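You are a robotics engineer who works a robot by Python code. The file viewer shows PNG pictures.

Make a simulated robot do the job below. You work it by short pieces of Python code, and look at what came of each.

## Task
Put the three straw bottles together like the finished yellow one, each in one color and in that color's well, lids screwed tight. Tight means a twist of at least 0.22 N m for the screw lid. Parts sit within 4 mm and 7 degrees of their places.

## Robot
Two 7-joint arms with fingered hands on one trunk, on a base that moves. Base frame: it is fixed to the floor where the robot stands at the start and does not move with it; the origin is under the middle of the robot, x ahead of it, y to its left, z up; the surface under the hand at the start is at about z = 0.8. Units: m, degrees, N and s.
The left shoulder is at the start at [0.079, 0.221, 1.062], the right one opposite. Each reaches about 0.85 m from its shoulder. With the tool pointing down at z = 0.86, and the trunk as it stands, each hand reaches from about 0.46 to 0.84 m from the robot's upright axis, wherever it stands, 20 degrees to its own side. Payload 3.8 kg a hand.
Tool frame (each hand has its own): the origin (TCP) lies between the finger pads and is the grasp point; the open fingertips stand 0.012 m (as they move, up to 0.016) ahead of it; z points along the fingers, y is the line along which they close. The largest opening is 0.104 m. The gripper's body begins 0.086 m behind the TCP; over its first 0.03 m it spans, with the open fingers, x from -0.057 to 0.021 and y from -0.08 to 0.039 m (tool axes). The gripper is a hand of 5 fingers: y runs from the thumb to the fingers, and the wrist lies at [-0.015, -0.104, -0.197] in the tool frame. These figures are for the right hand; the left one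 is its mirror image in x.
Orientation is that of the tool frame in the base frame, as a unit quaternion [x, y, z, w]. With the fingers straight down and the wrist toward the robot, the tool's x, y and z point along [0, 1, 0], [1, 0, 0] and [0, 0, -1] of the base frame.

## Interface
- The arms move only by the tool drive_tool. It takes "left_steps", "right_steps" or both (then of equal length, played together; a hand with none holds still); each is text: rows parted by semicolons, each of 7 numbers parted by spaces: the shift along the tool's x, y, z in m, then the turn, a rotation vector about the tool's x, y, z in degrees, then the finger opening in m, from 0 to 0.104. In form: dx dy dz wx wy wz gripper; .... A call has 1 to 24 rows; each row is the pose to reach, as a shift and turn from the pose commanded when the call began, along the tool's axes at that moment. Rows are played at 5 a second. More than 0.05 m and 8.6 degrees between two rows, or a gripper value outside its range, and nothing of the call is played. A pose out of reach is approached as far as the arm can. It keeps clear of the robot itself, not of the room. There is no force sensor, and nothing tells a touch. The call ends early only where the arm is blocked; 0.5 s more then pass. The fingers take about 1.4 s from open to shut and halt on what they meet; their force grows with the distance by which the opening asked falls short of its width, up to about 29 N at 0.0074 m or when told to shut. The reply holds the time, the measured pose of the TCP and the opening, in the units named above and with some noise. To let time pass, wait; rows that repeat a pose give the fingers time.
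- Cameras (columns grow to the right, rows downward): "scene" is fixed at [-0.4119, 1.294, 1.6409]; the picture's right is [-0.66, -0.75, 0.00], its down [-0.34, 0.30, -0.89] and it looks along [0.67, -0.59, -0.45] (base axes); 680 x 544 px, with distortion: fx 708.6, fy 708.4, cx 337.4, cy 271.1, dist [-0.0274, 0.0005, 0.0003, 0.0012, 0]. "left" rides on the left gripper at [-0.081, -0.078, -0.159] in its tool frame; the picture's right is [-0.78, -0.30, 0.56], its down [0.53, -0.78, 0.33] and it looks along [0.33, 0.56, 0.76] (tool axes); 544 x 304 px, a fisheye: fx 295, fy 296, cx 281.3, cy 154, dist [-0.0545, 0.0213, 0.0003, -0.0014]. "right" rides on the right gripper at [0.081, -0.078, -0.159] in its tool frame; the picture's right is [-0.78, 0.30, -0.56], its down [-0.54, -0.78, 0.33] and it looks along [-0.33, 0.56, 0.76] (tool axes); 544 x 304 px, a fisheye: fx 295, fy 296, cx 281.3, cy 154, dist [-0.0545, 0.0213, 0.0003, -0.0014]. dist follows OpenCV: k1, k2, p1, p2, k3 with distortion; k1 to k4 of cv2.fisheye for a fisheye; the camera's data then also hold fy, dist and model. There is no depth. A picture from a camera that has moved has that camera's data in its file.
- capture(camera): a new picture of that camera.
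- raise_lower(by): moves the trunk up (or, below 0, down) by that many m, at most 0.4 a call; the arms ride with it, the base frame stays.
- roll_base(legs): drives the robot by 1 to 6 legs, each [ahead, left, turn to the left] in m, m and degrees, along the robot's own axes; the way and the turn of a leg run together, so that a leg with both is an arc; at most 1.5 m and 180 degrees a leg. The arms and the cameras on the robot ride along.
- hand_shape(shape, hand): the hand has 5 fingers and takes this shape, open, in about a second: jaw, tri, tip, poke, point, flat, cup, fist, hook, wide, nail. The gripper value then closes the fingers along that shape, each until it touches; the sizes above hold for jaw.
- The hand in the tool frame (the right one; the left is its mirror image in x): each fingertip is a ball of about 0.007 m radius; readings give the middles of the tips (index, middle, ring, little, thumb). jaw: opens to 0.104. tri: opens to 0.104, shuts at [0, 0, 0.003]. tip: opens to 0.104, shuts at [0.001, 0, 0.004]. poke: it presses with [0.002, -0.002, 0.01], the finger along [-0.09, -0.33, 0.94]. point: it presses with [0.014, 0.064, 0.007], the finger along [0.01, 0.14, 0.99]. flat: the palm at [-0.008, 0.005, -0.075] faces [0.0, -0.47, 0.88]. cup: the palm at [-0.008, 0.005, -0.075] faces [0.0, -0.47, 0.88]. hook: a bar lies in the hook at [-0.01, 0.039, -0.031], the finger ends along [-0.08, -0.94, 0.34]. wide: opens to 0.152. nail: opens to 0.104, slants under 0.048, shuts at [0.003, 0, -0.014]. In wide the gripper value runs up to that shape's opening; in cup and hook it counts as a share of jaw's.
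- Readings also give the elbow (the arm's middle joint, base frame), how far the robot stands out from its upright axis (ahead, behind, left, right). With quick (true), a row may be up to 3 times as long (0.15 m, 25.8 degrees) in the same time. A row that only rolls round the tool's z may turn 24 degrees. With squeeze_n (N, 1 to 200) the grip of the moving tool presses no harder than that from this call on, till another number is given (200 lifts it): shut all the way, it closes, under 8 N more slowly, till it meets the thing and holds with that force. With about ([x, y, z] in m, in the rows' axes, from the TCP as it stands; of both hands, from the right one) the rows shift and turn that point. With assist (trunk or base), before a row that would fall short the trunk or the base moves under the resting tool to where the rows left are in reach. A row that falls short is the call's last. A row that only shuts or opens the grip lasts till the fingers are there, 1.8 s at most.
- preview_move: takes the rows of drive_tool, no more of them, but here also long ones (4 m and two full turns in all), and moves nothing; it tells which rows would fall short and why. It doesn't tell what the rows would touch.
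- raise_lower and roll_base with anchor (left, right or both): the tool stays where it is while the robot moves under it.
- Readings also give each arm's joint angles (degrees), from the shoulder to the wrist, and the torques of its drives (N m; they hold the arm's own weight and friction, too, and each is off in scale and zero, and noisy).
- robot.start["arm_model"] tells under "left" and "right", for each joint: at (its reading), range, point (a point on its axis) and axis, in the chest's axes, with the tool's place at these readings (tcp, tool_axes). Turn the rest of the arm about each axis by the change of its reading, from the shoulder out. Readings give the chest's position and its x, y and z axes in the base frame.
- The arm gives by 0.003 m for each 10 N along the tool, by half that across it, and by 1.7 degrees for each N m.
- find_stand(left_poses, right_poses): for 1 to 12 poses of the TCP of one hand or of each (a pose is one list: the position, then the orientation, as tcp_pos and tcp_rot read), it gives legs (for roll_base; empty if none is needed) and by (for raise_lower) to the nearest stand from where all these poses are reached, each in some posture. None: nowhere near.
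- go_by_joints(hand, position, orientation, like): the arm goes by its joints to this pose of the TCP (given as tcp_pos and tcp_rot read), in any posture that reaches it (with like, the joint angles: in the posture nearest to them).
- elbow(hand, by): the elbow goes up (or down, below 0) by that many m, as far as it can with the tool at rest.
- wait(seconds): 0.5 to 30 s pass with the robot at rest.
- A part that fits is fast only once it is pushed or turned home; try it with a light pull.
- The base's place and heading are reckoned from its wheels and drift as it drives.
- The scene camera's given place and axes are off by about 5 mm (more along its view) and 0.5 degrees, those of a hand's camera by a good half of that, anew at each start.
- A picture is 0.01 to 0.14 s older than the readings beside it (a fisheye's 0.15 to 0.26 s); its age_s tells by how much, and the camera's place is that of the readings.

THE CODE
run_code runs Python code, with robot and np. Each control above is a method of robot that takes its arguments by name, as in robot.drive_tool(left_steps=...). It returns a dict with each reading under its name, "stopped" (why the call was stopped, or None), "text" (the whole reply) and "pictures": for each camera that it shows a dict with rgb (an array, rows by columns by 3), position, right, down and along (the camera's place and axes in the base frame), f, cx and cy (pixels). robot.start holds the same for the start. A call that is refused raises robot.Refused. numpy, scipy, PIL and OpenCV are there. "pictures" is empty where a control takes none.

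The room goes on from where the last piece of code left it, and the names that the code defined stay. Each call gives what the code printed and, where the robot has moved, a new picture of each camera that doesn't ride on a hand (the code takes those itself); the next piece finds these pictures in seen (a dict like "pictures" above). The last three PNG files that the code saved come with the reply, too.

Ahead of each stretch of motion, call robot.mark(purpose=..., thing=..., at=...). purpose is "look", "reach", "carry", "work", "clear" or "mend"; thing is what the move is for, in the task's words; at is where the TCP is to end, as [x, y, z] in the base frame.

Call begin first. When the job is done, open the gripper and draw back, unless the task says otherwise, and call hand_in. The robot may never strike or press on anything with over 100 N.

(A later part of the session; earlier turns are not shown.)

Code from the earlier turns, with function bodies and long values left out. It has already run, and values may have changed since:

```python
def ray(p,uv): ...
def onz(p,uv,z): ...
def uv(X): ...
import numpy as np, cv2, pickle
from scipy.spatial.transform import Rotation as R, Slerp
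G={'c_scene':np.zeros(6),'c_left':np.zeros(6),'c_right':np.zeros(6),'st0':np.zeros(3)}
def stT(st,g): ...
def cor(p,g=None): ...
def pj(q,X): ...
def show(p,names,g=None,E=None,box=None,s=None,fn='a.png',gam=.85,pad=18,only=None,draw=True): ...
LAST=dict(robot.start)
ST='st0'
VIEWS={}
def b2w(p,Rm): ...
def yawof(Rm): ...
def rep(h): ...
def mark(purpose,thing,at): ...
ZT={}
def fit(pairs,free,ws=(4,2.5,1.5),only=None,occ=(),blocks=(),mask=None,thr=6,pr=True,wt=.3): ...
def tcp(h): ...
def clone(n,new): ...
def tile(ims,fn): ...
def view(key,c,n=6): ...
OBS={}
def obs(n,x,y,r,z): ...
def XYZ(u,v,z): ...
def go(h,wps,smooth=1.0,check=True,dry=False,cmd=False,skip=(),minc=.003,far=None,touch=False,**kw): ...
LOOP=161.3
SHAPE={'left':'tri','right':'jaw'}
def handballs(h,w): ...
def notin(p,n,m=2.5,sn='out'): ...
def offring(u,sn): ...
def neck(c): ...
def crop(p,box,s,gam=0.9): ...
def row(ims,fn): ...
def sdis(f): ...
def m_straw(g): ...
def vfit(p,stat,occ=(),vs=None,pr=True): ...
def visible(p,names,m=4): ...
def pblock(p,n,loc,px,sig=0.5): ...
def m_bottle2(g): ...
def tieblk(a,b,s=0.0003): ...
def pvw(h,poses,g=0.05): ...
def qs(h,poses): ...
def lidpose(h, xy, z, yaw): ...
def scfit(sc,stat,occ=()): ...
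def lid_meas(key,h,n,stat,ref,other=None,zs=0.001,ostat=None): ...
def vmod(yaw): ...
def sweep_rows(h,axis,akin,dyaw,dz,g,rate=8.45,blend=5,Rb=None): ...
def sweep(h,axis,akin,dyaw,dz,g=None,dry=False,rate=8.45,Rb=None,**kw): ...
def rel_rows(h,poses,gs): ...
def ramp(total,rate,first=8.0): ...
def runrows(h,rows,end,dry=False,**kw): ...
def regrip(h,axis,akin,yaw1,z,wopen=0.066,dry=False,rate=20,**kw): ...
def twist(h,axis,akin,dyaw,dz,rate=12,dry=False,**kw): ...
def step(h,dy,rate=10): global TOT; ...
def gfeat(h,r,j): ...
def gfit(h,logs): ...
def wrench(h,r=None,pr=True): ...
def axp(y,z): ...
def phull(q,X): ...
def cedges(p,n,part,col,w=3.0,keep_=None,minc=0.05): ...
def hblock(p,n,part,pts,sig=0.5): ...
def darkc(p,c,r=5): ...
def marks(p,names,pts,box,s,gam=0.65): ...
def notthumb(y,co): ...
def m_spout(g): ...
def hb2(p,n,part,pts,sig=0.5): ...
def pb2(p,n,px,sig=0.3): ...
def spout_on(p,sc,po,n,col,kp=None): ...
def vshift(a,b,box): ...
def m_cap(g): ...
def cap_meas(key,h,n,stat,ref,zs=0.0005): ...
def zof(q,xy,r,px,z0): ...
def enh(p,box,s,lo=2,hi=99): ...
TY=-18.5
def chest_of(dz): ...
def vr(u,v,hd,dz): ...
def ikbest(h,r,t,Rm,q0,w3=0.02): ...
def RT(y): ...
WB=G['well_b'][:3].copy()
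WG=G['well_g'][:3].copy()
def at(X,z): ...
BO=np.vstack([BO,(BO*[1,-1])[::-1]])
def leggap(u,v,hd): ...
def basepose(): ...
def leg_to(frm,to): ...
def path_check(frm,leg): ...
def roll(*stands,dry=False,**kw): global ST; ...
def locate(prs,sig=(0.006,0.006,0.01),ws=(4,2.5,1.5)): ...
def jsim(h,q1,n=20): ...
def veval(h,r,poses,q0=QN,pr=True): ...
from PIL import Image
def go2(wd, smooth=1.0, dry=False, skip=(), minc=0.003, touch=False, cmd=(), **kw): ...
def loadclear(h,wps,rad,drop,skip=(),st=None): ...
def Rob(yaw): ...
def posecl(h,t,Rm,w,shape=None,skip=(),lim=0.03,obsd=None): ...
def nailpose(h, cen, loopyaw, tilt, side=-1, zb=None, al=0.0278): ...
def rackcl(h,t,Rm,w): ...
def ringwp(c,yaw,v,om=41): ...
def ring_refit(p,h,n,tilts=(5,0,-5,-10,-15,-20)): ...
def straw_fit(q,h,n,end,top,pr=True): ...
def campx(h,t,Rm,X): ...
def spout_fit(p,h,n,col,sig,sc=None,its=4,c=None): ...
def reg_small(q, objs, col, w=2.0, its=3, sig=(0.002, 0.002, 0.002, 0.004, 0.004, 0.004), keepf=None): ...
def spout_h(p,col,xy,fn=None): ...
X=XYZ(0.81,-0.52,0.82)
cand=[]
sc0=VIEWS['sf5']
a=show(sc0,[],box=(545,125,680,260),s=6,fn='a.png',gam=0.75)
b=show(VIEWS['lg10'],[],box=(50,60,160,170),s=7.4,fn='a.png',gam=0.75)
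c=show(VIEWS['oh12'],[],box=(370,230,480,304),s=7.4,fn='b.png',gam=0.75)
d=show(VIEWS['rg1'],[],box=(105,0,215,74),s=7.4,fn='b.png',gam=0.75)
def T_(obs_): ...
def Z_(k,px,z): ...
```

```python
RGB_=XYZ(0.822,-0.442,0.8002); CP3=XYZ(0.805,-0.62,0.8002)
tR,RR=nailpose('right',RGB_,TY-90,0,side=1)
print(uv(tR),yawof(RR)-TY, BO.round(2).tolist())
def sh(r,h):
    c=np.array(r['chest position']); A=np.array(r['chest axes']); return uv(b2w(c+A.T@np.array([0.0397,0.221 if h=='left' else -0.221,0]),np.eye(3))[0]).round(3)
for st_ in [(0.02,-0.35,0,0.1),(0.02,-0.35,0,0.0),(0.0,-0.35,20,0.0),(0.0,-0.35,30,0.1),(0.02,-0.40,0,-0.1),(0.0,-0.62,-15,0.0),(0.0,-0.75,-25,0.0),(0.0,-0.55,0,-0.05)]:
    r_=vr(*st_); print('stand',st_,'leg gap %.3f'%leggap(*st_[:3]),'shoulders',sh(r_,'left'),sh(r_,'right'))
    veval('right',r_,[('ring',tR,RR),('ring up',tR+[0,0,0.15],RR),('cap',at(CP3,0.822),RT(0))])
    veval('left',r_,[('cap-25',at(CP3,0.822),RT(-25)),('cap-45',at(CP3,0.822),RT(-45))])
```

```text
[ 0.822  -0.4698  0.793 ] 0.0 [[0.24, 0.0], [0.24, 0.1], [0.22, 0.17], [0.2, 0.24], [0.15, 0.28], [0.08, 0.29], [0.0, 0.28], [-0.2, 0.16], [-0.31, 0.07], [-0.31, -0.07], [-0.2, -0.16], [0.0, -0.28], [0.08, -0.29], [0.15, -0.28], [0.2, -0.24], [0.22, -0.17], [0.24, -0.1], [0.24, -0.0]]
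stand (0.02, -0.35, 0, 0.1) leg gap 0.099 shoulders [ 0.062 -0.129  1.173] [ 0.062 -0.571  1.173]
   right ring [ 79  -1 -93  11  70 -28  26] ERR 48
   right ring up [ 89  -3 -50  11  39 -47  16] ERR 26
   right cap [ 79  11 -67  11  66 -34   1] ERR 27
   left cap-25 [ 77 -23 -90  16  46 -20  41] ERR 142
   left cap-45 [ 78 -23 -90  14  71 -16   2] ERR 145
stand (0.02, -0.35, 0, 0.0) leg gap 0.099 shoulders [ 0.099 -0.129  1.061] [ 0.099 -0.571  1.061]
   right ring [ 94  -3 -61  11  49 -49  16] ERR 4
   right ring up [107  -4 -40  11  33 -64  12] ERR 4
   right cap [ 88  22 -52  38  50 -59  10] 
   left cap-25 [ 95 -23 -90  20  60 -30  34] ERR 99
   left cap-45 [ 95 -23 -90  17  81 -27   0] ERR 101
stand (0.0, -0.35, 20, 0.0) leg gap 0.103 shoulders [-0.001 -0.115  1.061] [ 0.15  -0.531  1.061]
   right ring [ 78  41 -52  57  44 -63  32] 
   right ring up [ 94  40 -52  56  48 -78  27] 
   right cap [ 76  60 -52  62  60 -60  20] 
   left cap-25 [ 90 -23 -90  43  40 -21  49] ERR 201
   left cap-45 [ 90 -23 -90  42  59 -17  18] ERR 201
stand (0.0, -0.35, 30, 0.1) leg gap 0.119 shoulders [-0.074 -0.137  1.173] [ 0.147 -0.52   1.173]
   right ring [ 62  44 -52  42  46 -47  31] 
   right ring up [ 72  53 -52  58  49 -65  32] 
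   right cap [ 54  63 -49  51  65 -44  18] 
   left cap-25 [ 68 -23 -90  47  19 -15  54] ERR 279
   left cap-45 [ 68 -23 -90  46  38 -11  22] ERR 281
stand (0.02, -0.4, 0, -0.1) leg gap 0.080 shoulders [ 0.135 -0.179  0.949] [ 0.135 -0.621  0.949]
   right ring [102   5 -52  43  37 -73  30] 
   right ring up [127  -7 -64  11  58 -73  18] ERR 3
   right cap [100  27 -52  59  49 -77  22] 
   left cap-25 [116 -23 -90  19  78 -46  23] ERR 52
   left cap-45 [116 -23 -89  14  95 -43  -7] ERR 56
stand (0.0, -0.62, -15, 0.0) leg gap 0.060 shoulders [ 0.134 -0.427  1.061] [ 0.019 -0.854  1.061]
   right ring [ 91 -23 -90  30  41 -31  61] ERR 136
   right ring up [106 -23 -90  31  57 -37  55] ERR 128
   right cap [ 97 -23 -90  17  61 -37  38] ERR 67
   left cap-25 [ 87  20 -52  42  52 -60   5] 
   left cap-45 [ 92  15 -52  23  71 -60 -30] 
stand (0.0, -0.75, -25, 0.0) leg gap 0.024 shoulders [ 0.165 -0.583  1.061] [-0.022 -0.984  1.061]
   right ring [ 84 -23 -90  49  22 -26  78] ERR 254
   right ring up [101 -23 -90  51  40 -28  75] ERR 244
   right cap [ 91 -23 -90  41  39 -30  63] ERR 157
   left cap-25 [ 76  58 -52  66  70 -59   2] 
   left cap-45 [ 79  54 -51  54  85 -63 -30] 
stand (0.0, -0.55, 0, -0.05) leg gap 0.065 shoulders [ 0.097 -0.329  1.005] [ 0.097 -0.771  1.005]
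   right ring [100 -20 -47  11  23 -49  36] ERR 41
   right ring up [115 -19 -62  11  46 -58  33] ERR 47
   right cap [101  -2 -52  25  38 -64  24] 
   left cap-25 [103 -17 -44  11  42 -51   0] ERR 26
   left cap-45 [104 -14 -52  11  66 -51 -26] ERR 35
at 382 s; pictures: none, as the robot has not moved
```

```python
nb=neck('b')
tP,RP=nailpose('right',at(nb,0.9222),LOOP+7,-11,side=1); print(uv(tP),yawof(RP)-TY)
S2=G['straw_2'][:3]
for st_ in [(-0.08,0.66,-14,0.1),(-0.08,0.66,-20,0.1),(-0.10,0.62,-25,0.1),(-0.06,0.72,-15,0.1),(-0.12,0.66,-25,0.1),(-0.10,0.66,-20,0.0)]:
    r_=vr(*st_); print('stand',st_,'leg gap %.3f'%leggap(*st_[:3]),'shoulders',sh(r_,'left'),sh(r_,'right'))
    veval('right',r_,[('ring hover',tP+[0,0,0.035],RP),('ring',tP,RP),('straw',at(S2,0.9345),RT(-10)),('straw up',at(S2,1.06),RT(-10)),('blue up',at(WB,1.087),RT(-20)),('blue',at(WB,0.957),RT(-20))])
    veval('left',r_,[('cap hover',at(WG,1.03),RT(-60)),('cap',at(WG,0.97),RT(-60))])
```

```text
[0.3022 0.4922 0.9152] -83.2
stand (-0.08, 0.66, -14, 0.1) leg gap 0.125 shoulders [0.015 0.864 1.173] [-0.092  0.435  1.173]
   right ring hover [ 106   24 -104  119   73 -110  166] 
   right ring [  99   24 -104  118   67 -110  166] 
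   right straw [ 85   5 -52  24  45 -57  12] 
   right straw up [101   0 -52  11  50 -64   6] 
   right blue up [  94   36  -67  124   61 -108   82] 
   right blue [  67   37  -66  128   36 -104   79] 
   left cap hover [ 82   9 -67  97  55 -82  34] 
   left cap [ 78  11 -73  98  52 -75  36] 
stand (-0.08, 0.66, -20, 0.1) leg gap 0.113 shoulders [0.035 0.853 1.173] [-0.116  0.438  1.173]
   right ring hover [ 105   17 -103  115   71 -109  162] 
   right ring [  99   17 -103  113   65 -109  162] 
   right straw [ 90  -6 -65  11  59 -48   8] ERR 13
   right straw up [100  -7 -52  11  50 -59   6] ERR 15
   right blue up [  91   28  -66  119   58 -108   78] 
   right blue [  65   28  -65  123   32 -104   73] 
   left cap hover [ 81  16 -66 103  55 -83  38] 
   left cap [ 72  17 -66 104  47 -80  36] 
stand (-0.1, 0.62, -25, 0.1) leg gap 0.122 shoulders [0.032 0.802 1.173] [-0.155  0.402  1.173]
   right ring hover [ 103    3 -101  102   71 -109  158] 
   right ring [  97    3 -102  101   65 -109  158] 
   right straw [ 90 -14 -78  11  65 -41  15] ERR 37
   right straw up [ 98 -16 -46  11  40 -53  11] ERR 38
   right blue up [  91   13  -67  108   53 -108   76] 
   right blue [  71   15  -72  112   33 -102   74] 
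   left cap hover [ 75  29 -59 112  56 -86  36] 
   left cap [ 68  30 -61 113  49 -81  35] 
stand (-0.06, 0.72, -15, 0.1) leg gap 0.108 shoulders [0.038 0.922 1.173] [-0.076  0.496  1.173]
   right ring hover [ 105   36 -104  127   68 -110  160] 
   right ring [  98   36 -104  126   61 -110  161] 
   right straw [ 83  12 -52  29  49 -57   7] 
   right straw up [ 97   9 -52  23  52 -67   4] 
   right blue up [  86   46  -58  129   61 -107   74] 
   right blue [ 61  48 -59 133  38 -99  73] 
   left cap hover [ 83  -2 -68  87  52 -81  36] 
   left cap [ 75  -1 -70  88  45 -78  35] 
stand (-0.12, 0.66, -25, 0.1) leg gap 0.145 shoulders [0.012 0.842 1.173] [-0.175  0.442  1.173]
   right ring hover [ 100    9  -98  101   65 -109  151] 
   right ring [  94    9  -98  100   58 -109  151] 
   right straw [ 89 -11 -79  11  67 -37  13] ERR 55
   right straw up [100 -11 -72  11  66 -47  10] ERR 54
   right blue up [  87   16  -62  106   49 -107   68] 
   right blue [ 73  20 -71 110  36 -96  71] 
   left cap hover [ 79  23 -62 101  56 -83  34] 
   left cap [ 71  24 -63 102  49 -78  33] 
stand (-0.1, 0.66, -20, 0.0) leg gap 0.133 shoulders [0.05  0.841 1.061] [-0.101  0.425  1.061]
   right ring hover [ 133   16  -99  115   91 -109  159] 
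   right ring [ 127   16 -101  116   86 -109  162] 
   right straw [106  -8 -42  11  39 -62   6] ERR 4
   right straw up [120  -6 -79  11  79 -66   8] ERR 20
   right blue up [ 121   26  -68  110   77 -108   78] 
   right blue [  98   28  -68  123   57 -108   82] 
   left cap hover [ 95  10 -53 100  60 -98  36] 
   left cap [ 90  14 -59 105  58 -92  38]
at 382 s; pictures: none, as the robot has not moved
```

```python
print(sdis(path_check)[:1500])
res=[]
for dz in (0.1,0.03):
  for hd in (-20,-28,-36,-44):
    for v_ in (-0.45,-0.5,-0.55,-0.6):
        for u_ in (0.04,0.02,0.0,-0.02):
            lg=leggap(u_,v_,hd)
            if lg<0.058: continue
            r_=vr(u_,v_,hd,dz); s_=sh(r_,'left')
            best=None
            for y_ in (0,-15,-30):
                w_=uv(at(CP3,0.822)+RT(y_)@np.array([0.015,-0.104,-0.197])); d=np.linalg.norm(w_-s_)
                if best is None or d<best[0]: best=(round(d,3),y_)
            res.append((best[0],dz,u_,v_,hd,best[1],round(lg,3))); break
for x in sorted(res)[:22]: print([float(t) for t in x])
```

```text
MAKE_CELL:hd BUILD_LIST:0 ->out np .linspace|self #0 #1 #21 call3 GET_ITER: FOR_ITER:to L2 ->f leg #2 [] f op* ->th Rz frm #2 [] th #2 op/ op+ call1 #None #2 BUILD_SLICE:2 #None #2 BUILD_SLICE:2 BUILD_TUPLE:2 [] np .array|self leg #None #2 BINARY_SLICE: call1 op@ f op* np .sinc|self np .radians|self th call1 #2 op/ np .pi op/ call1 op* STORE_FAST_LOAD_FAST:d, frm #0 [] d #0 [] op+ frm #1 [] d #1 [] op+ STORE_FAST_STORE_FAST:v, u frm #2 [] th op+ STORE_DEREF:hd max hd BUILD_TUPLE:1 #<code object <genexpr> at 0x7f5a71f11920, file "code165", line 24> MAKE_FUNCTION: SET_FUNCTION_ATTRIBUTE:closure #(1, -1) GET_ITER: call0 call1 u op+ ->knee out .append|self leggap LOAD_FAST_LOAD_FAST:u, v hd call3 #0.254 knee op- BUILD_TUPLE:2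 call1 POP_TOP: JUMP_BACKWARD:to L1 END_FOR: POP_TOP: np .min|self out #0 call2 .round|self #3 call1 RETURN_VALUE: COPY_FREE_VARS:1 RETURN_GENERATOR: POP_TOP: .0 GET_ITER: FOR_ITER:to L3 ->s Rz hd call1 #None #2 BUILD_SLICE:2 #None #2 BUILD_SLICE:2 BUILD_TUPLE:2 [] np .array|self #0.172 s #0.13 op* BUILD_LIST:2 call1 op@ #0 [] YIELD_VALUE:0 POP_TOP: JUMP_BACKWARD:to L2 END_FOR: POP_TOP: RETURN_CONST:None CALL_INTRINSIC_1:INTRINSIC_STOPITERATION_ERROR RERAISE:1
[0.527, 0.03, 0.02, -0.5, -44.0, -15.0, 0.065]
[0.529, 0.03, 0.04, -0.45, -44.0, -15.0, 0.084]
[0.549, 0.03, -0.02, -0.55, -44.0, -15.0, 0.068]
[0.554, 0.03, 0.02, -0.5, -36.0, -15.0, 0.074]
[0.555, 0.03, 0.0, -0.55, -36.0, -15.0, 0.062]
[0.558, 0.03, 0.04, -0.45, -36.0, -15.0, 0.086]
[0.564, 0.03, 0.04, -0.5, -28.0, -15.0, 0.059]
[0.567, 0.1, 0.02, -0.5, -44.0, -15.0, 0.065]
[0.57, 0.1, 0.04, -0.45, -44.0, -15.0, 0.084]
[0.582, 0.03, 0.0, -0.55, -28.0, -15.0, 0.072]
[0.587, 0.03, -0.02, -0.6, -28.0, -15.0, 0.069]
[0.587, 0.1, -0.02, -0.55, -44.0, -15.0, 0.068]
[0.588, 0.03, 0.04, -0.45, -28.0, -15.0, 0.084]
[0.594, 0.1, 0.02, -0.5, -36.0, -15.0, 0.074]
[0.595, 0.1, 0.0, -0.55, -36.0, -15.0, 0.062]
[0.596, 0.03, 0.0, -0.6, -20.0, -15.0, 0.061]
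[0.598, 0.1, 0.04, -0.45, -36.0, -15.0, 0.086]
[0.605, 0.1, 0.04, -0.5, -28.0, -15.0, 0.059]
[0.612, 0.03, 0.0, -0.55, -20.0, -15.0, 0.077]
[0.613, 0.03, 0.02, -0.5, -20.0, -15.0, 0.076]
[0.619, 0.03, 0.04, -0.45, -20.0, -15.0, 0.075]
[0.622, 0.1, 0.0, -0.55, -28.0, -15.0, 0.072]
at 382 s; pictures: none, as the robot has not moved
```

```python
p0,R0_=tcp('left')
wl=[(p0+[0,0,0.004],None,0.04,0.012),(p0+[0,0,0.05],None,0.04,0.14),(XYZ(0.30,0.45,1.075),RT(3),None,0.18),(XYZ(0.255,0.515,1.10),RT(28),0.045,0.18)]
go('left',wl,dry=True,skip=('spout_gg','bottle_g'))
roll((0.0,-0.53,-36),dry=True)
print(LAST['stands out'])
```

```text
clear: {} elbow end [0.066 0.548 1.129] q [ 145.  110. -110.  139.   75.  -92.   39.] ikerr 0.0002
12 rows: every row is in reach
leg [  0.093  -0.603 -51.442] gaps (legs, table edge) [ 0.073 -0.017]
[0.479, 0.336, 0.583, 0.492]
at 382 s; pictures: scene
```

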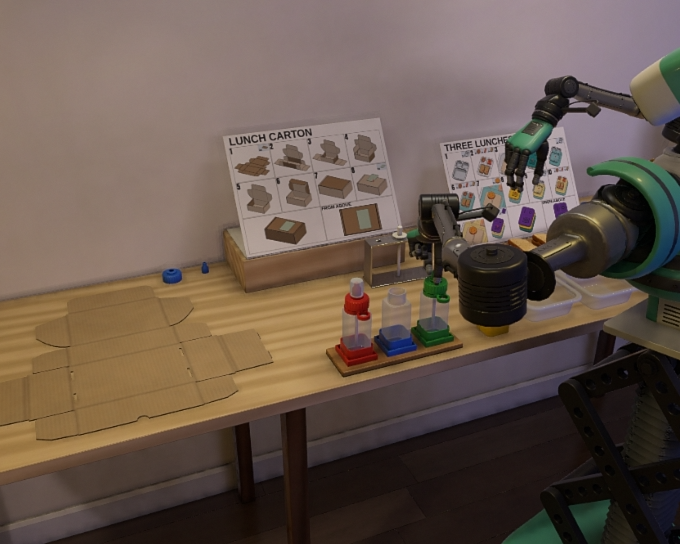

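```python
roll((-0.03,-0.24,-8),(0.0,-0.53,-36),dry=True)
roll((-0.025,-0.14,0),(-0.03,-0.35,-18),(0.0,-0.53,-36),dry=True)
```

```text
leg [ -0.066  -0.298 -23.442] gaps (legs, table edge) [0.216 0.038]
leg [  0.138  -0.26  -28.   ] gaps (legs, table edge) [0.073 0.034]
leg [ -0.067  -0.193 -15.442] gaps (legs, table edge) [0.285 0.038]
leg [  0.028  -0.209 -18.   ] gaps (legs, table edge) [0.18  0.079]
leg [  0.109  -0.147 -18.   ] gaps (legs, table edge) [0.073 0.038]
at 382 s; pictures: none, as the robot has not moved
```

```python
mark('clear','green spout',XYZ(0.255,0.515,1.10))
go('left',wl,skip=('spout_gg','bottle_g'))
sc=view('sgd','scene')
mark('reach','third cap',at(CP3,0.822))
r=roll((-0.035,-0.24,-8),(-0.003,-0.53,-36))
pl=view('x1l','left',8); pr_=view('x1r','right',8); sc2=view('sx1','scene')
rep('left'); rep('right')
show(pl,[],box=(0,0,544,304),s=2.6); show(pr_,[],box=(0,0,544,304),s=2.6,fn='b.png')
```

```text
clear: {} elbow end [0.066 0.548 1.129] q [ 145.  110. -110.  139.   75.  -92.   39.] ikerr 0.0002
left t=384.7 tcp [0.4049 0.4065 1.0984] yaw 9.70 tilt [ 0.16 -0.1 ] grip 0.0437 q [133.6, 109.6, -101.3, 139.2, 75.7, -88.2, 40.9] tq [3.29, -6.32, 5.54, -0.8, -0.45, 0.58, -0.03]
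   actual-aim uvz mm [-0.  -1.  -1.6] deg [-0.04 -0.18  0.2 ] | actual-cmd [-0.  -1.  -1.6] [-0.04 -0.18  0.2 ] elbow [0.0519, 0.5495, 1.1476]
leg [ -0.071  -0.298 -23.442] gaps (legs, table edge) [0.22  0.038]
leg [  0.14   -0.259 -28.   ] gaps (legs, table edge) [0.076 0.038]
now at [  0.006  -0.527 -34.958] clock 389.2 None
left t=389.2 tcp [ 0.3461 -0.5583  1.0999] yaw -40.47 tilt [ 0.07 -0.06] grip 0.0437 q [133.5, 109.5, -101.4, 139.1, 75.7, -88.1, 40.8] tq [3.76, -6.22, 5.68, -0.76, -0.51, 0.5, 0.04]
right t=389.2 tcp [ 0.0417 -0.8653  1.0876] yaw 36.49 tilt [0.23 0.2 ] grip 0.0482 q [93.2, 48.3, -73.4, 109.3, 111.5, -71.8, -29.0] tq [14.06, -0.14, 8.2, -0.61, 0.48, 0.77, -0.02]
at 389 s; pictures: scene, a.png, b.png
```

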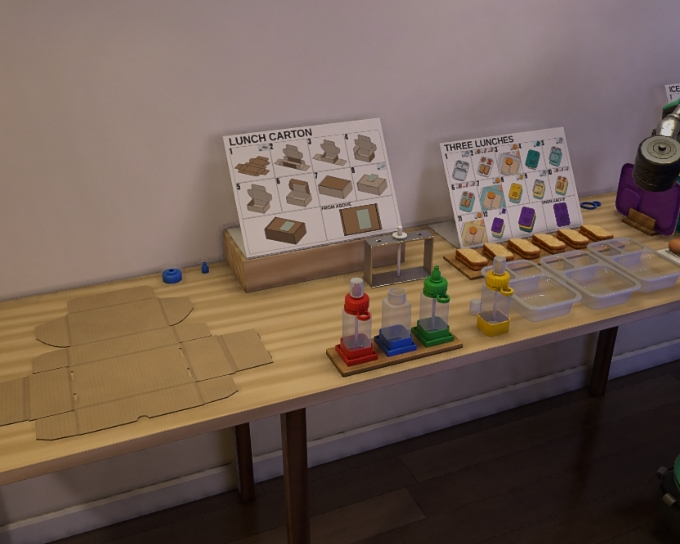

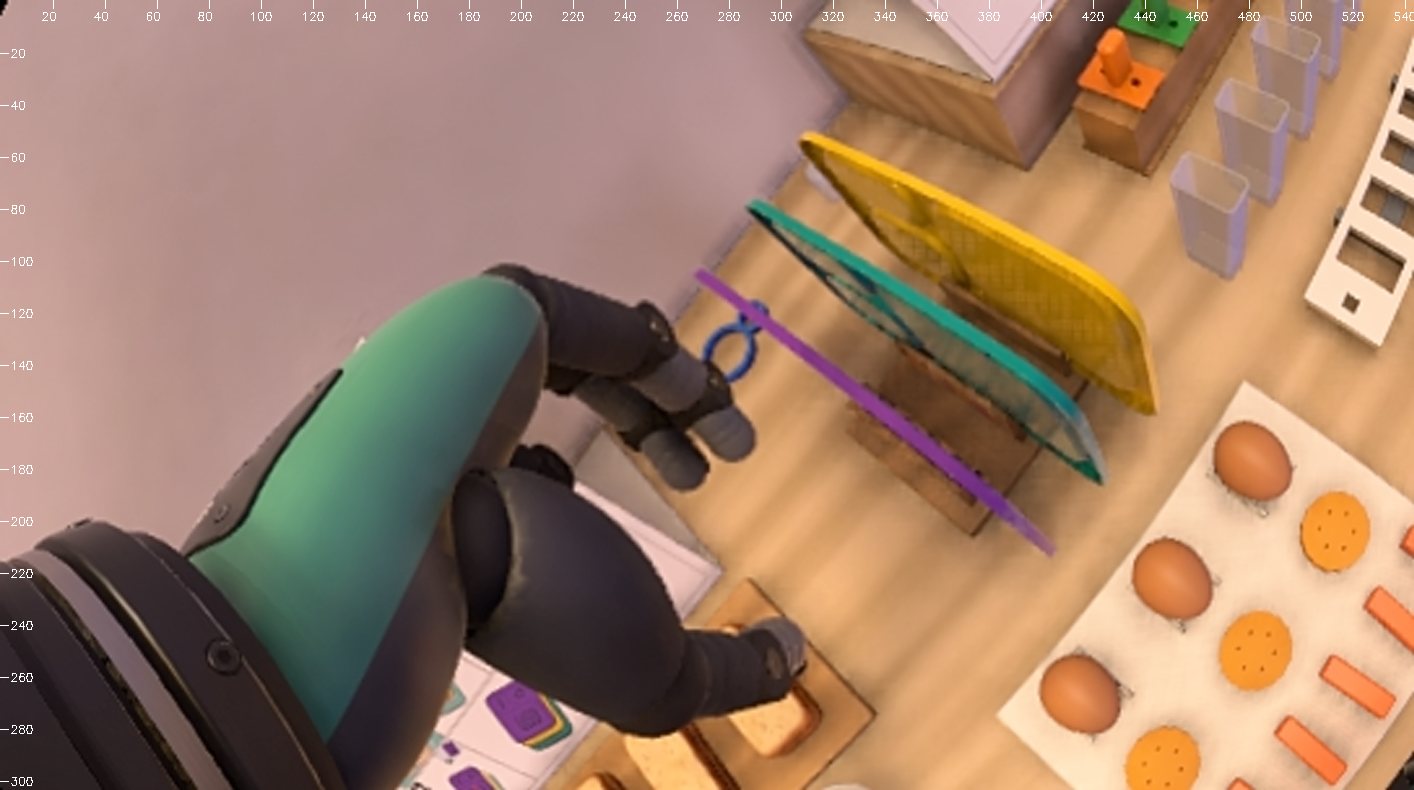

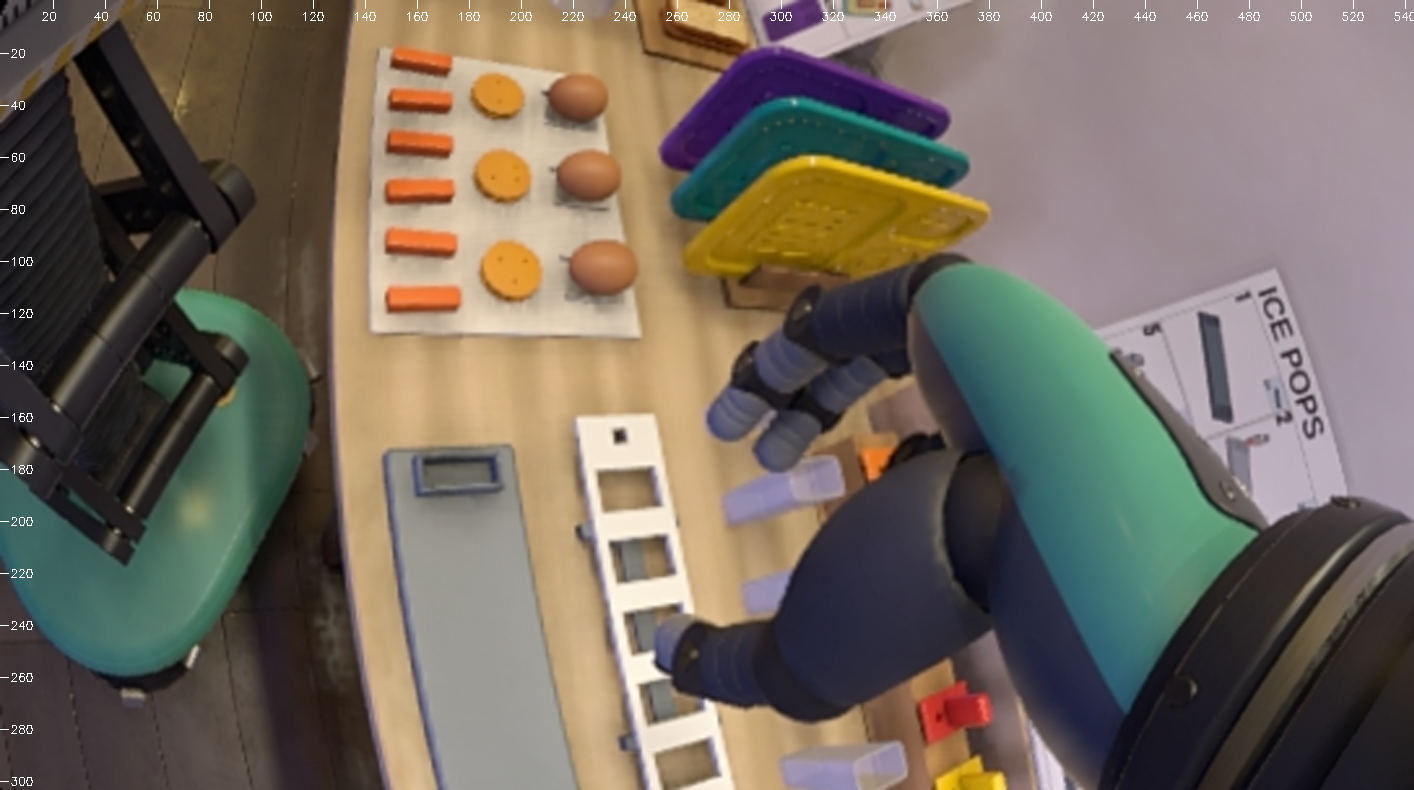

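```python
print('cam L',uv(cor(pl)['position']),'cam R',uv(cor(pr_)['position']))
for nm,a,b in [('purple back',(268.5,105),(363,44)),('teal back',(288.5,78.5),(371,61.5)),('yellow back',(308.5,54),(379,80)),('yellow front top',(428,112),(308,61)),('teal front top',(402,152),(301,38)),('purple front bottom',(403,211.5),(255,61)),('teal front bottom',(424,185),(259,80)),('yellow front bottom',(443,158),(264,102)),('paper corner',(478,146.5),(246,129))]:
    print(nm,T_([('x1l',a),('x1r',b)]))
print('ring',Z_('x1l',(280,134.5),0.805),Z_('x1l',(289.5,120.5),0.805),' scene',Z_('sx1',(588.3,204),0.806))
print('cap top',Z_('x1l',(313,67),0.8307),'cap foot',Z_('x1l',(319,73),0.8002))
print('box foot front-left',Z_('x1l',(395,64.5),0.8),'foot back-left',Z_('x1l',(326,40),0.8),'top front-left',Z_('x1l',(383,31),0.89),'top back',Z_('x1l',(309.5,14.5),0.89))
print('card foot',Z_('x1l',(277,218),0.8),'wall',Z_('x1l',(295,75),0.8),Z_('x1l',(225,164),0.8))
a=show(pl,[],box=(295,45,340,90),s=18,fn='a.png'); b=show(pl,[],box=(260,105,305,150),s=18,fn='a.png'); tile([a,b],'a.png')
```

```text
cam L [ 0.401  -0.4662  1.2576] cam R [ 0.1994 -0.8283  1.2478]
purple back (array([ 0.72 , -0.467,  0.967]), [np.float64(2.0), np.float64(2.0)])
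teal back (array([ 0.721, -0.516,  0.967]), [np.float64(1.4), np.float64(1.4)])
yellow back (array([ 0.721, -0.565,  0.967]), [np.float64(0.3), np.float64(0.3)])
yellow front top (array([ 0.516, -0.568,  0.967]), [np.float64(1.5), np.float64(1.5)])
teal front top (array([ 0.516, -0.516,  0.966]), [np.float64(0.0), np.float64(0.0)])
purple front bottom (array([ 0.513, -0.468,  0.823]), [np.float64(0.9), np.float64(0.9)])
teal front bottom (array([ 0.512, -0.519,  0.825]), [np.float64(1.2), np.float64(1.2)])
yellow front bottom (array([ 0.512, -0.57 ,  0.824]), [np.float64(2.0), np.float64(2.0)])
paper corner (array([ 0.475, -0.622,  0.804]), [np.float64(0.7), np.float64(0.7)])
ring [ 0.818 -0.434  0.805] [ 0.82  -0.47   0.805]  scene [ 0.823 -0.442  0.806]
cap top [ 0.836 -0.589  0.831] cap foot [ 0.841 -0.592  0.8  ]
box foot front-left [ 0.696 -0.683  0.8  ] foot back-left [ 0.89  -0.673  0.8  ] top front-left [ 0.698 -0.692  0.89 ] top back [ 0.884 -0.677  0.89 ]
card foot [ 0.698 -0.309  0.8  ] wall [ 0.898 -0.561  0.8  ] [ 0.906 -0.297  0.8  ]
at 389 s; pictures: a.png
```

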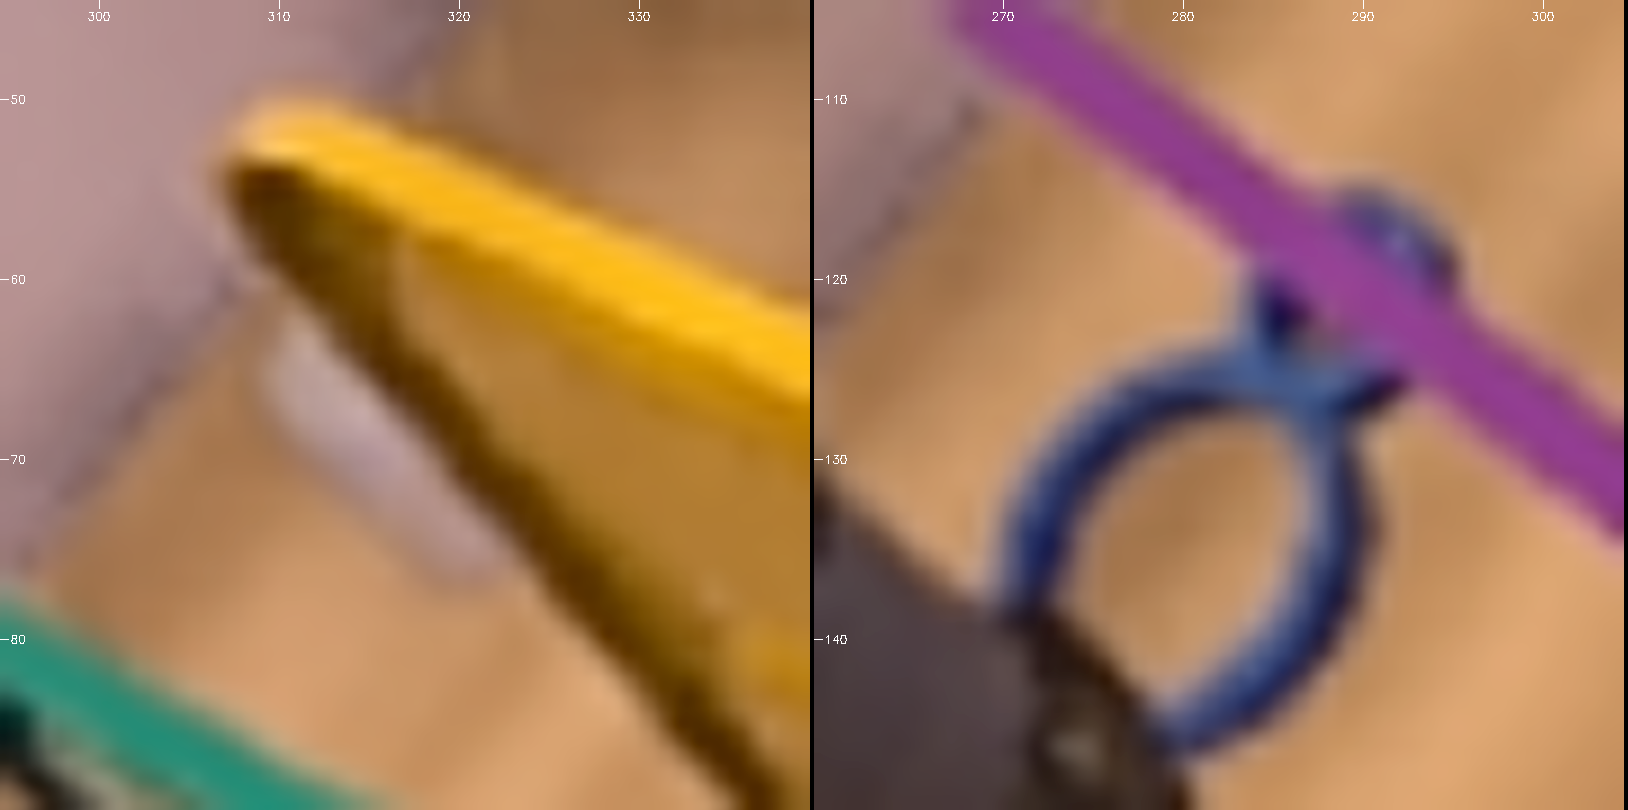

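```python
a=show(sc2,[],box=(300,380,460,500),s=5,fn='a.png',gam=0.5); b=show(sc2,[],box=(60,250,220,310),s=5,fn='a.png',gam=0.9); tile([a,b],'a.png')
clone('cap_2','cap_3'); G['cap_3'][:3]=XYZ(0.84,-0.593,0.8002)
clone('ring_g','ring_b'); G['ring_b'][:]=[*XYZ(0.818,-0.434,0.8002),np.radians(TY-87),0,0]
for n in ('cap_3','ring_b'): ZT[n]='zt'
pl.pop('hm',None)
q=cor(pl)
def left_of_yellow(u,sn=None): return (u[:,1]-60)>(u[:,0]-310)*1.05+1.5
E=fit([(pl,['cap_3'])],{'cap_3':(None,[0.01,0.01,0,0,0,0])},ws=(3,2,1.5),wt=0.1,thr=3,only={'cap':['out']},mask=left_of_yellow)
E+=fit([(pl,['ring_b'])],{'ring_b':(None,[0.005,0.005,0,0.2,0,0])},ws=(2.5,1.5),wt=0.1,mask=lambda u,sn=None:(u[:,1]<136+(u[:,0]-270)*1.0))
print(uv(G['cap_3'][:3]),uv(G['ring_b'][:3]),np.degrees(G['ring_b'][3])-TY)
a=show(pl,['cap_3'],E=E,box=(295,45,340,90),s=18,fn='b.png'); b=show(pl,['ring_b'],E=E,box=(260,105,305,150),s=18,fn='b.png'); tile([a,b],'b.png')
```

```text
med res 0.211 n 16
cap_3 [ 0.6048 -0.8302  0.8002] [0. 0. 0.] moved [-3.6 -1.3  0. ] sd [1.49 1.32 0.  ] [0. 0. 0.]
med res 0.100 n 72
ring_b [ 0.6374 -0.6696  0.8002] [-103.67    0.      0.  ] moved [-0.7  1.5  0. ] sd [0.53 0.6  0.  ] [2.15 0.   0.  ]
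[ 0.837  -0.5954  0.8002] [ 0.8169 -0.4328  0.8002] -85.16785709106128
at 389 s; pictures: a.png, b.png
```

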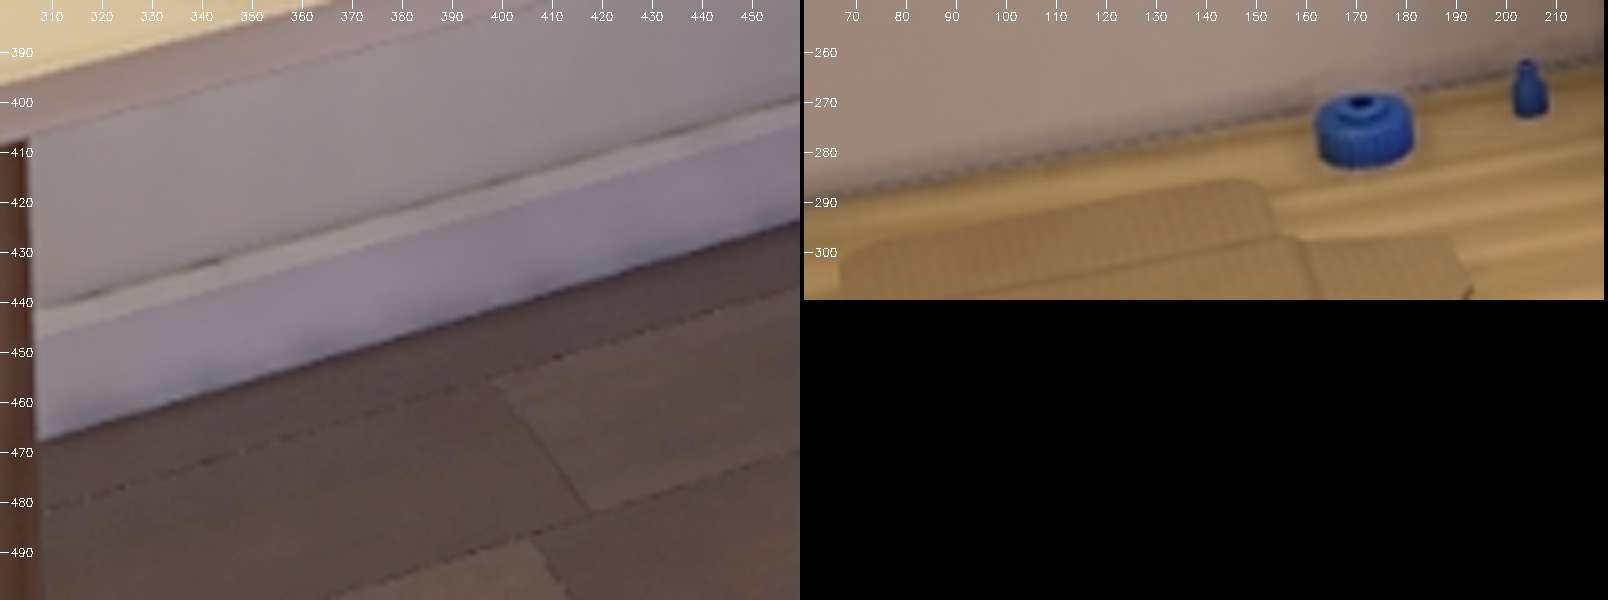

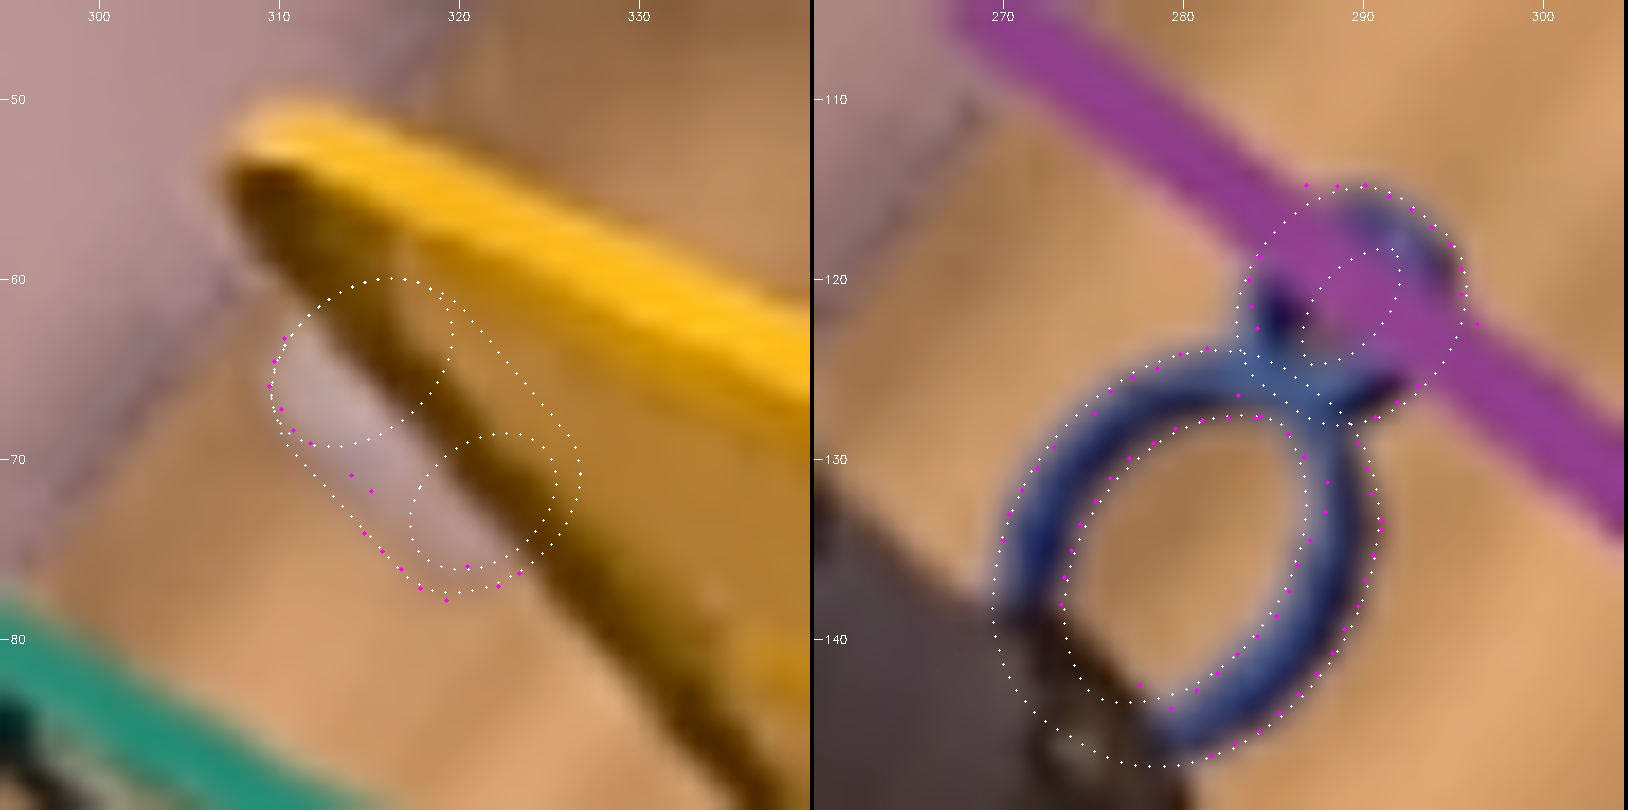

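```python
print('floor line',Z_('sx1',(308,467.6),0.0),Z_('sx1',(380,447),0.0),Z_('sx1',(459,424),0.0))
for zt in (0.08,0.09,0.10): print(zt,'skirting front top',Z_('sx1',(308,446.8),zt),Z_('sx1',(459,403.5),zt),'wall top',Z_('sx1',(308,442),zt),Z_('sx1',(459,399.3),zt))
print('table back edge (scene)',Z_('sx1',(70,288),0.8),Z_('sx1',(140,275.8),0.8),Z_('sx1',(215,262),0.8),Z_('sx1',(600,194.5),0.8))
print('back edge (left cam)',[Z_('x1l',px,0.8) for px in [(308.5,62),(296,76.3),(268,112),(260,124)]])
print('back edge in b3h',[Z_('b3h',px,0.8) for px in [(290,146),(340,119),(380,100)]], uv(G['lid_b'][:3]),uv(G['spout_b'][:3]))
a=show(pl,[],box=(280,20,345,95),s=10,fn='a.png',gam=0.8); b=show(VIEWS['b3h'],[],box=(300,40,400,140),s=7.5,fn='a.png',gam=0.8); tile([a,b],'a.png')
```

```text
floor line [0.885 0.505 0.   ] [0.883 0.242 0.   ] [ 0.881 -0.07   0.   ]
0.08 skirting front top [0.893 0.5   0.08 ] [ 0.896 -0.073  0.08 ] wall top [0.915 0.491 0.08 ] [ 0.917 -0.085  0.08 ]
0.09 skirting front top [0.882 0.503 0.09 ] [ 0.886 -0.065  0.09 ] wall top [0.904 0.495 0.09 ] [ 0.906 -0.078  0.09 ]
0.1 skirting front top [0.872 0.507 0.1  ] [ 0.875 -0.058  0.1  ] wall top [0.893 0.499 0.1  ] [ 0.895 -0.07   0.1  ]
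table back edge (scene) [0.898 1.118 0.8  ] [0.896 0.945 0.8  ] [0.897 0.746 0.8  ] [ 0.887 -0.546  0.8  ]
back edge (left cam) [array([ 0.889, -0.604,  0.8  ]), array([ 0.893, -0.56 ,  0.8  ]), array([ 0.894, -0.456,  0.8  ]), array([ 0.891, -0.423,  0.8  ])]
back edge in b3h [array([0.898, 0.864, 0.8  ]), array([0.898, 0.785, 0.8  ]), array([0.895, 0.726, 0.8  ])] [0.845  0.8712 0.8002] [0.8506 0.7835 0.8002]
at 389 s; pictures: a.png
```

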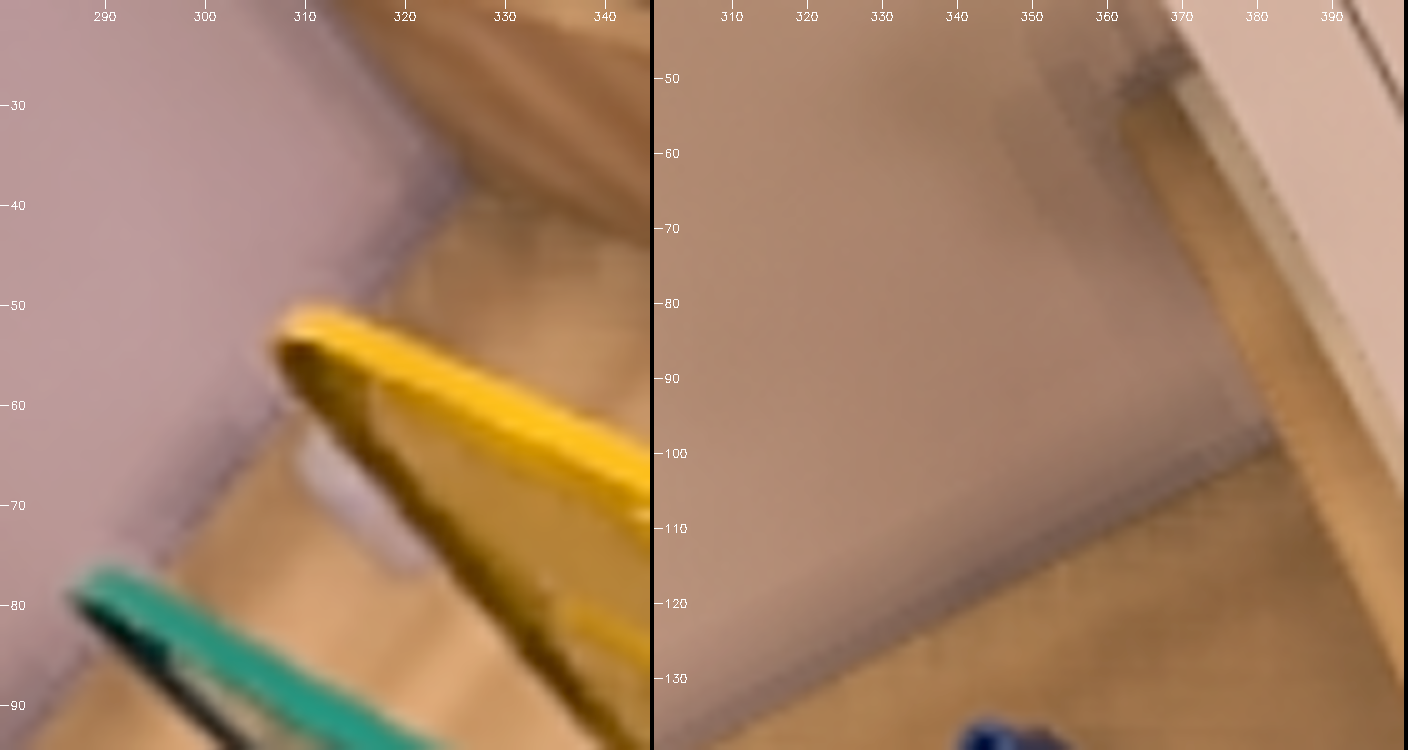

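```python
from PIL import ImageDraw
def handover(vw,h,box,s,shape,gam=0.6,rd_=None):
    r_=rd_ or vw['rd']; A,tt=stT(vw.get('st',ST) if isinstance(vw.get('st',None),str) else ST,G)
    t=A@np.array(r_[h+'_tcp_pos'])+tt; Rm=A@R.from_quat(r_[h+'_tcp_rot']).as_matrix()
    old=SHAPE[h]; SHAPE[h]=shape; B=handballs(h,r_[h+'_grip_width']); SHAPE[h]=old
    im=Image.fromarray((255*(vw['rgb']/255.)**gam).clip(0,255).astype(np.uint8)).crop(box).resize((int((box[2]-box[0])*s),int((box[3]-box[1])*s)),Image.BICUBIC); d=ImageDraw.Draw(im); q=cor(vw)
    for n,c,r in B:
        X=t+Rm@c; v=X-q['position']; v/=np.linalg.norm(v); e1=np.cross(v,[0,0,1]); e1/=np.linalg.norm(e1); e2=np.cross(v,e1)
        P_=pj(q,np.array([X+r*(np.cos(a)*e1+np.sin(a)*e2) for a in np.linspace(0,2*np.pi,25)]))
        d.line([((x+0.5-box[0])*s,(y+0.5-box[1])*s) for x,y in P_],fill={'finger':(255,255,0),'curl':(255,0,255),'thumb':(0,255,255),'palm':(0,255,0),'wrist':(255,80,80),'cam':(255,255,255)}[n],width=1)
    return im
print([k for k in VIEWS['lg12'] if k not in ('rgb','imf')], VIEWS['lg12'].get('st'))
a=handover(VIEWS['lg12'],'right',(0,0,110,90),8,'tri')
b=handover(VIEWS['slg9'],'right',(485,65,615,200),6,'tri')
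tile([a,b],'a.png')
```

```text
['position', 'right', 'down', 'along', 'f', 'cx', 'cy', 'fy', 'dist', 'model', 'age_s', 'cam', 'sd', 'r', 'st', 'rd', 'key', 'raw', 'Rn', 'vk'] st2
Traceback (most recent call last):
  File "code268", line 15, in <module>
    tile([a,b],'a.png')
    ~~~~^^^^^^^^^^^^^^^
  File "code29", line 11, in tile
    H=max(i.shape[0] for i in ims); Image.fromarray(np.hstack([np.pad(i,((0,H-i.shape[0]),(0,4),(0,0))) for i in ims])).save(fn)
  File "code29", line 11, in <genexpr>
    H=max(i.shape[0] for i in ims); Image.fromarray(np.hstack([np.pad(i,((0,H-i.shape[0]),(0,4),(0,0))) for i in ims])).save(fn)
          ^^^^^^^
AttributeError: 'Image' object has no attribute 'shape'. Did you mean: 'save'?
at 389 s; pictures: none, as the robot has not moved
```

```python
tile([np.array(a),np.array(b)],'a.png')
c=handover(VIEWS['sgd'],'left',(330,130,500,310),5,'tri')
d=handover(VIEWS['ssp4'],'left',(395,165,510,290),7,'tri')
tile([np.array(c),np.array(d)],'b.png')
```

```text
at 389 s; pictures: a.png, b.png
```

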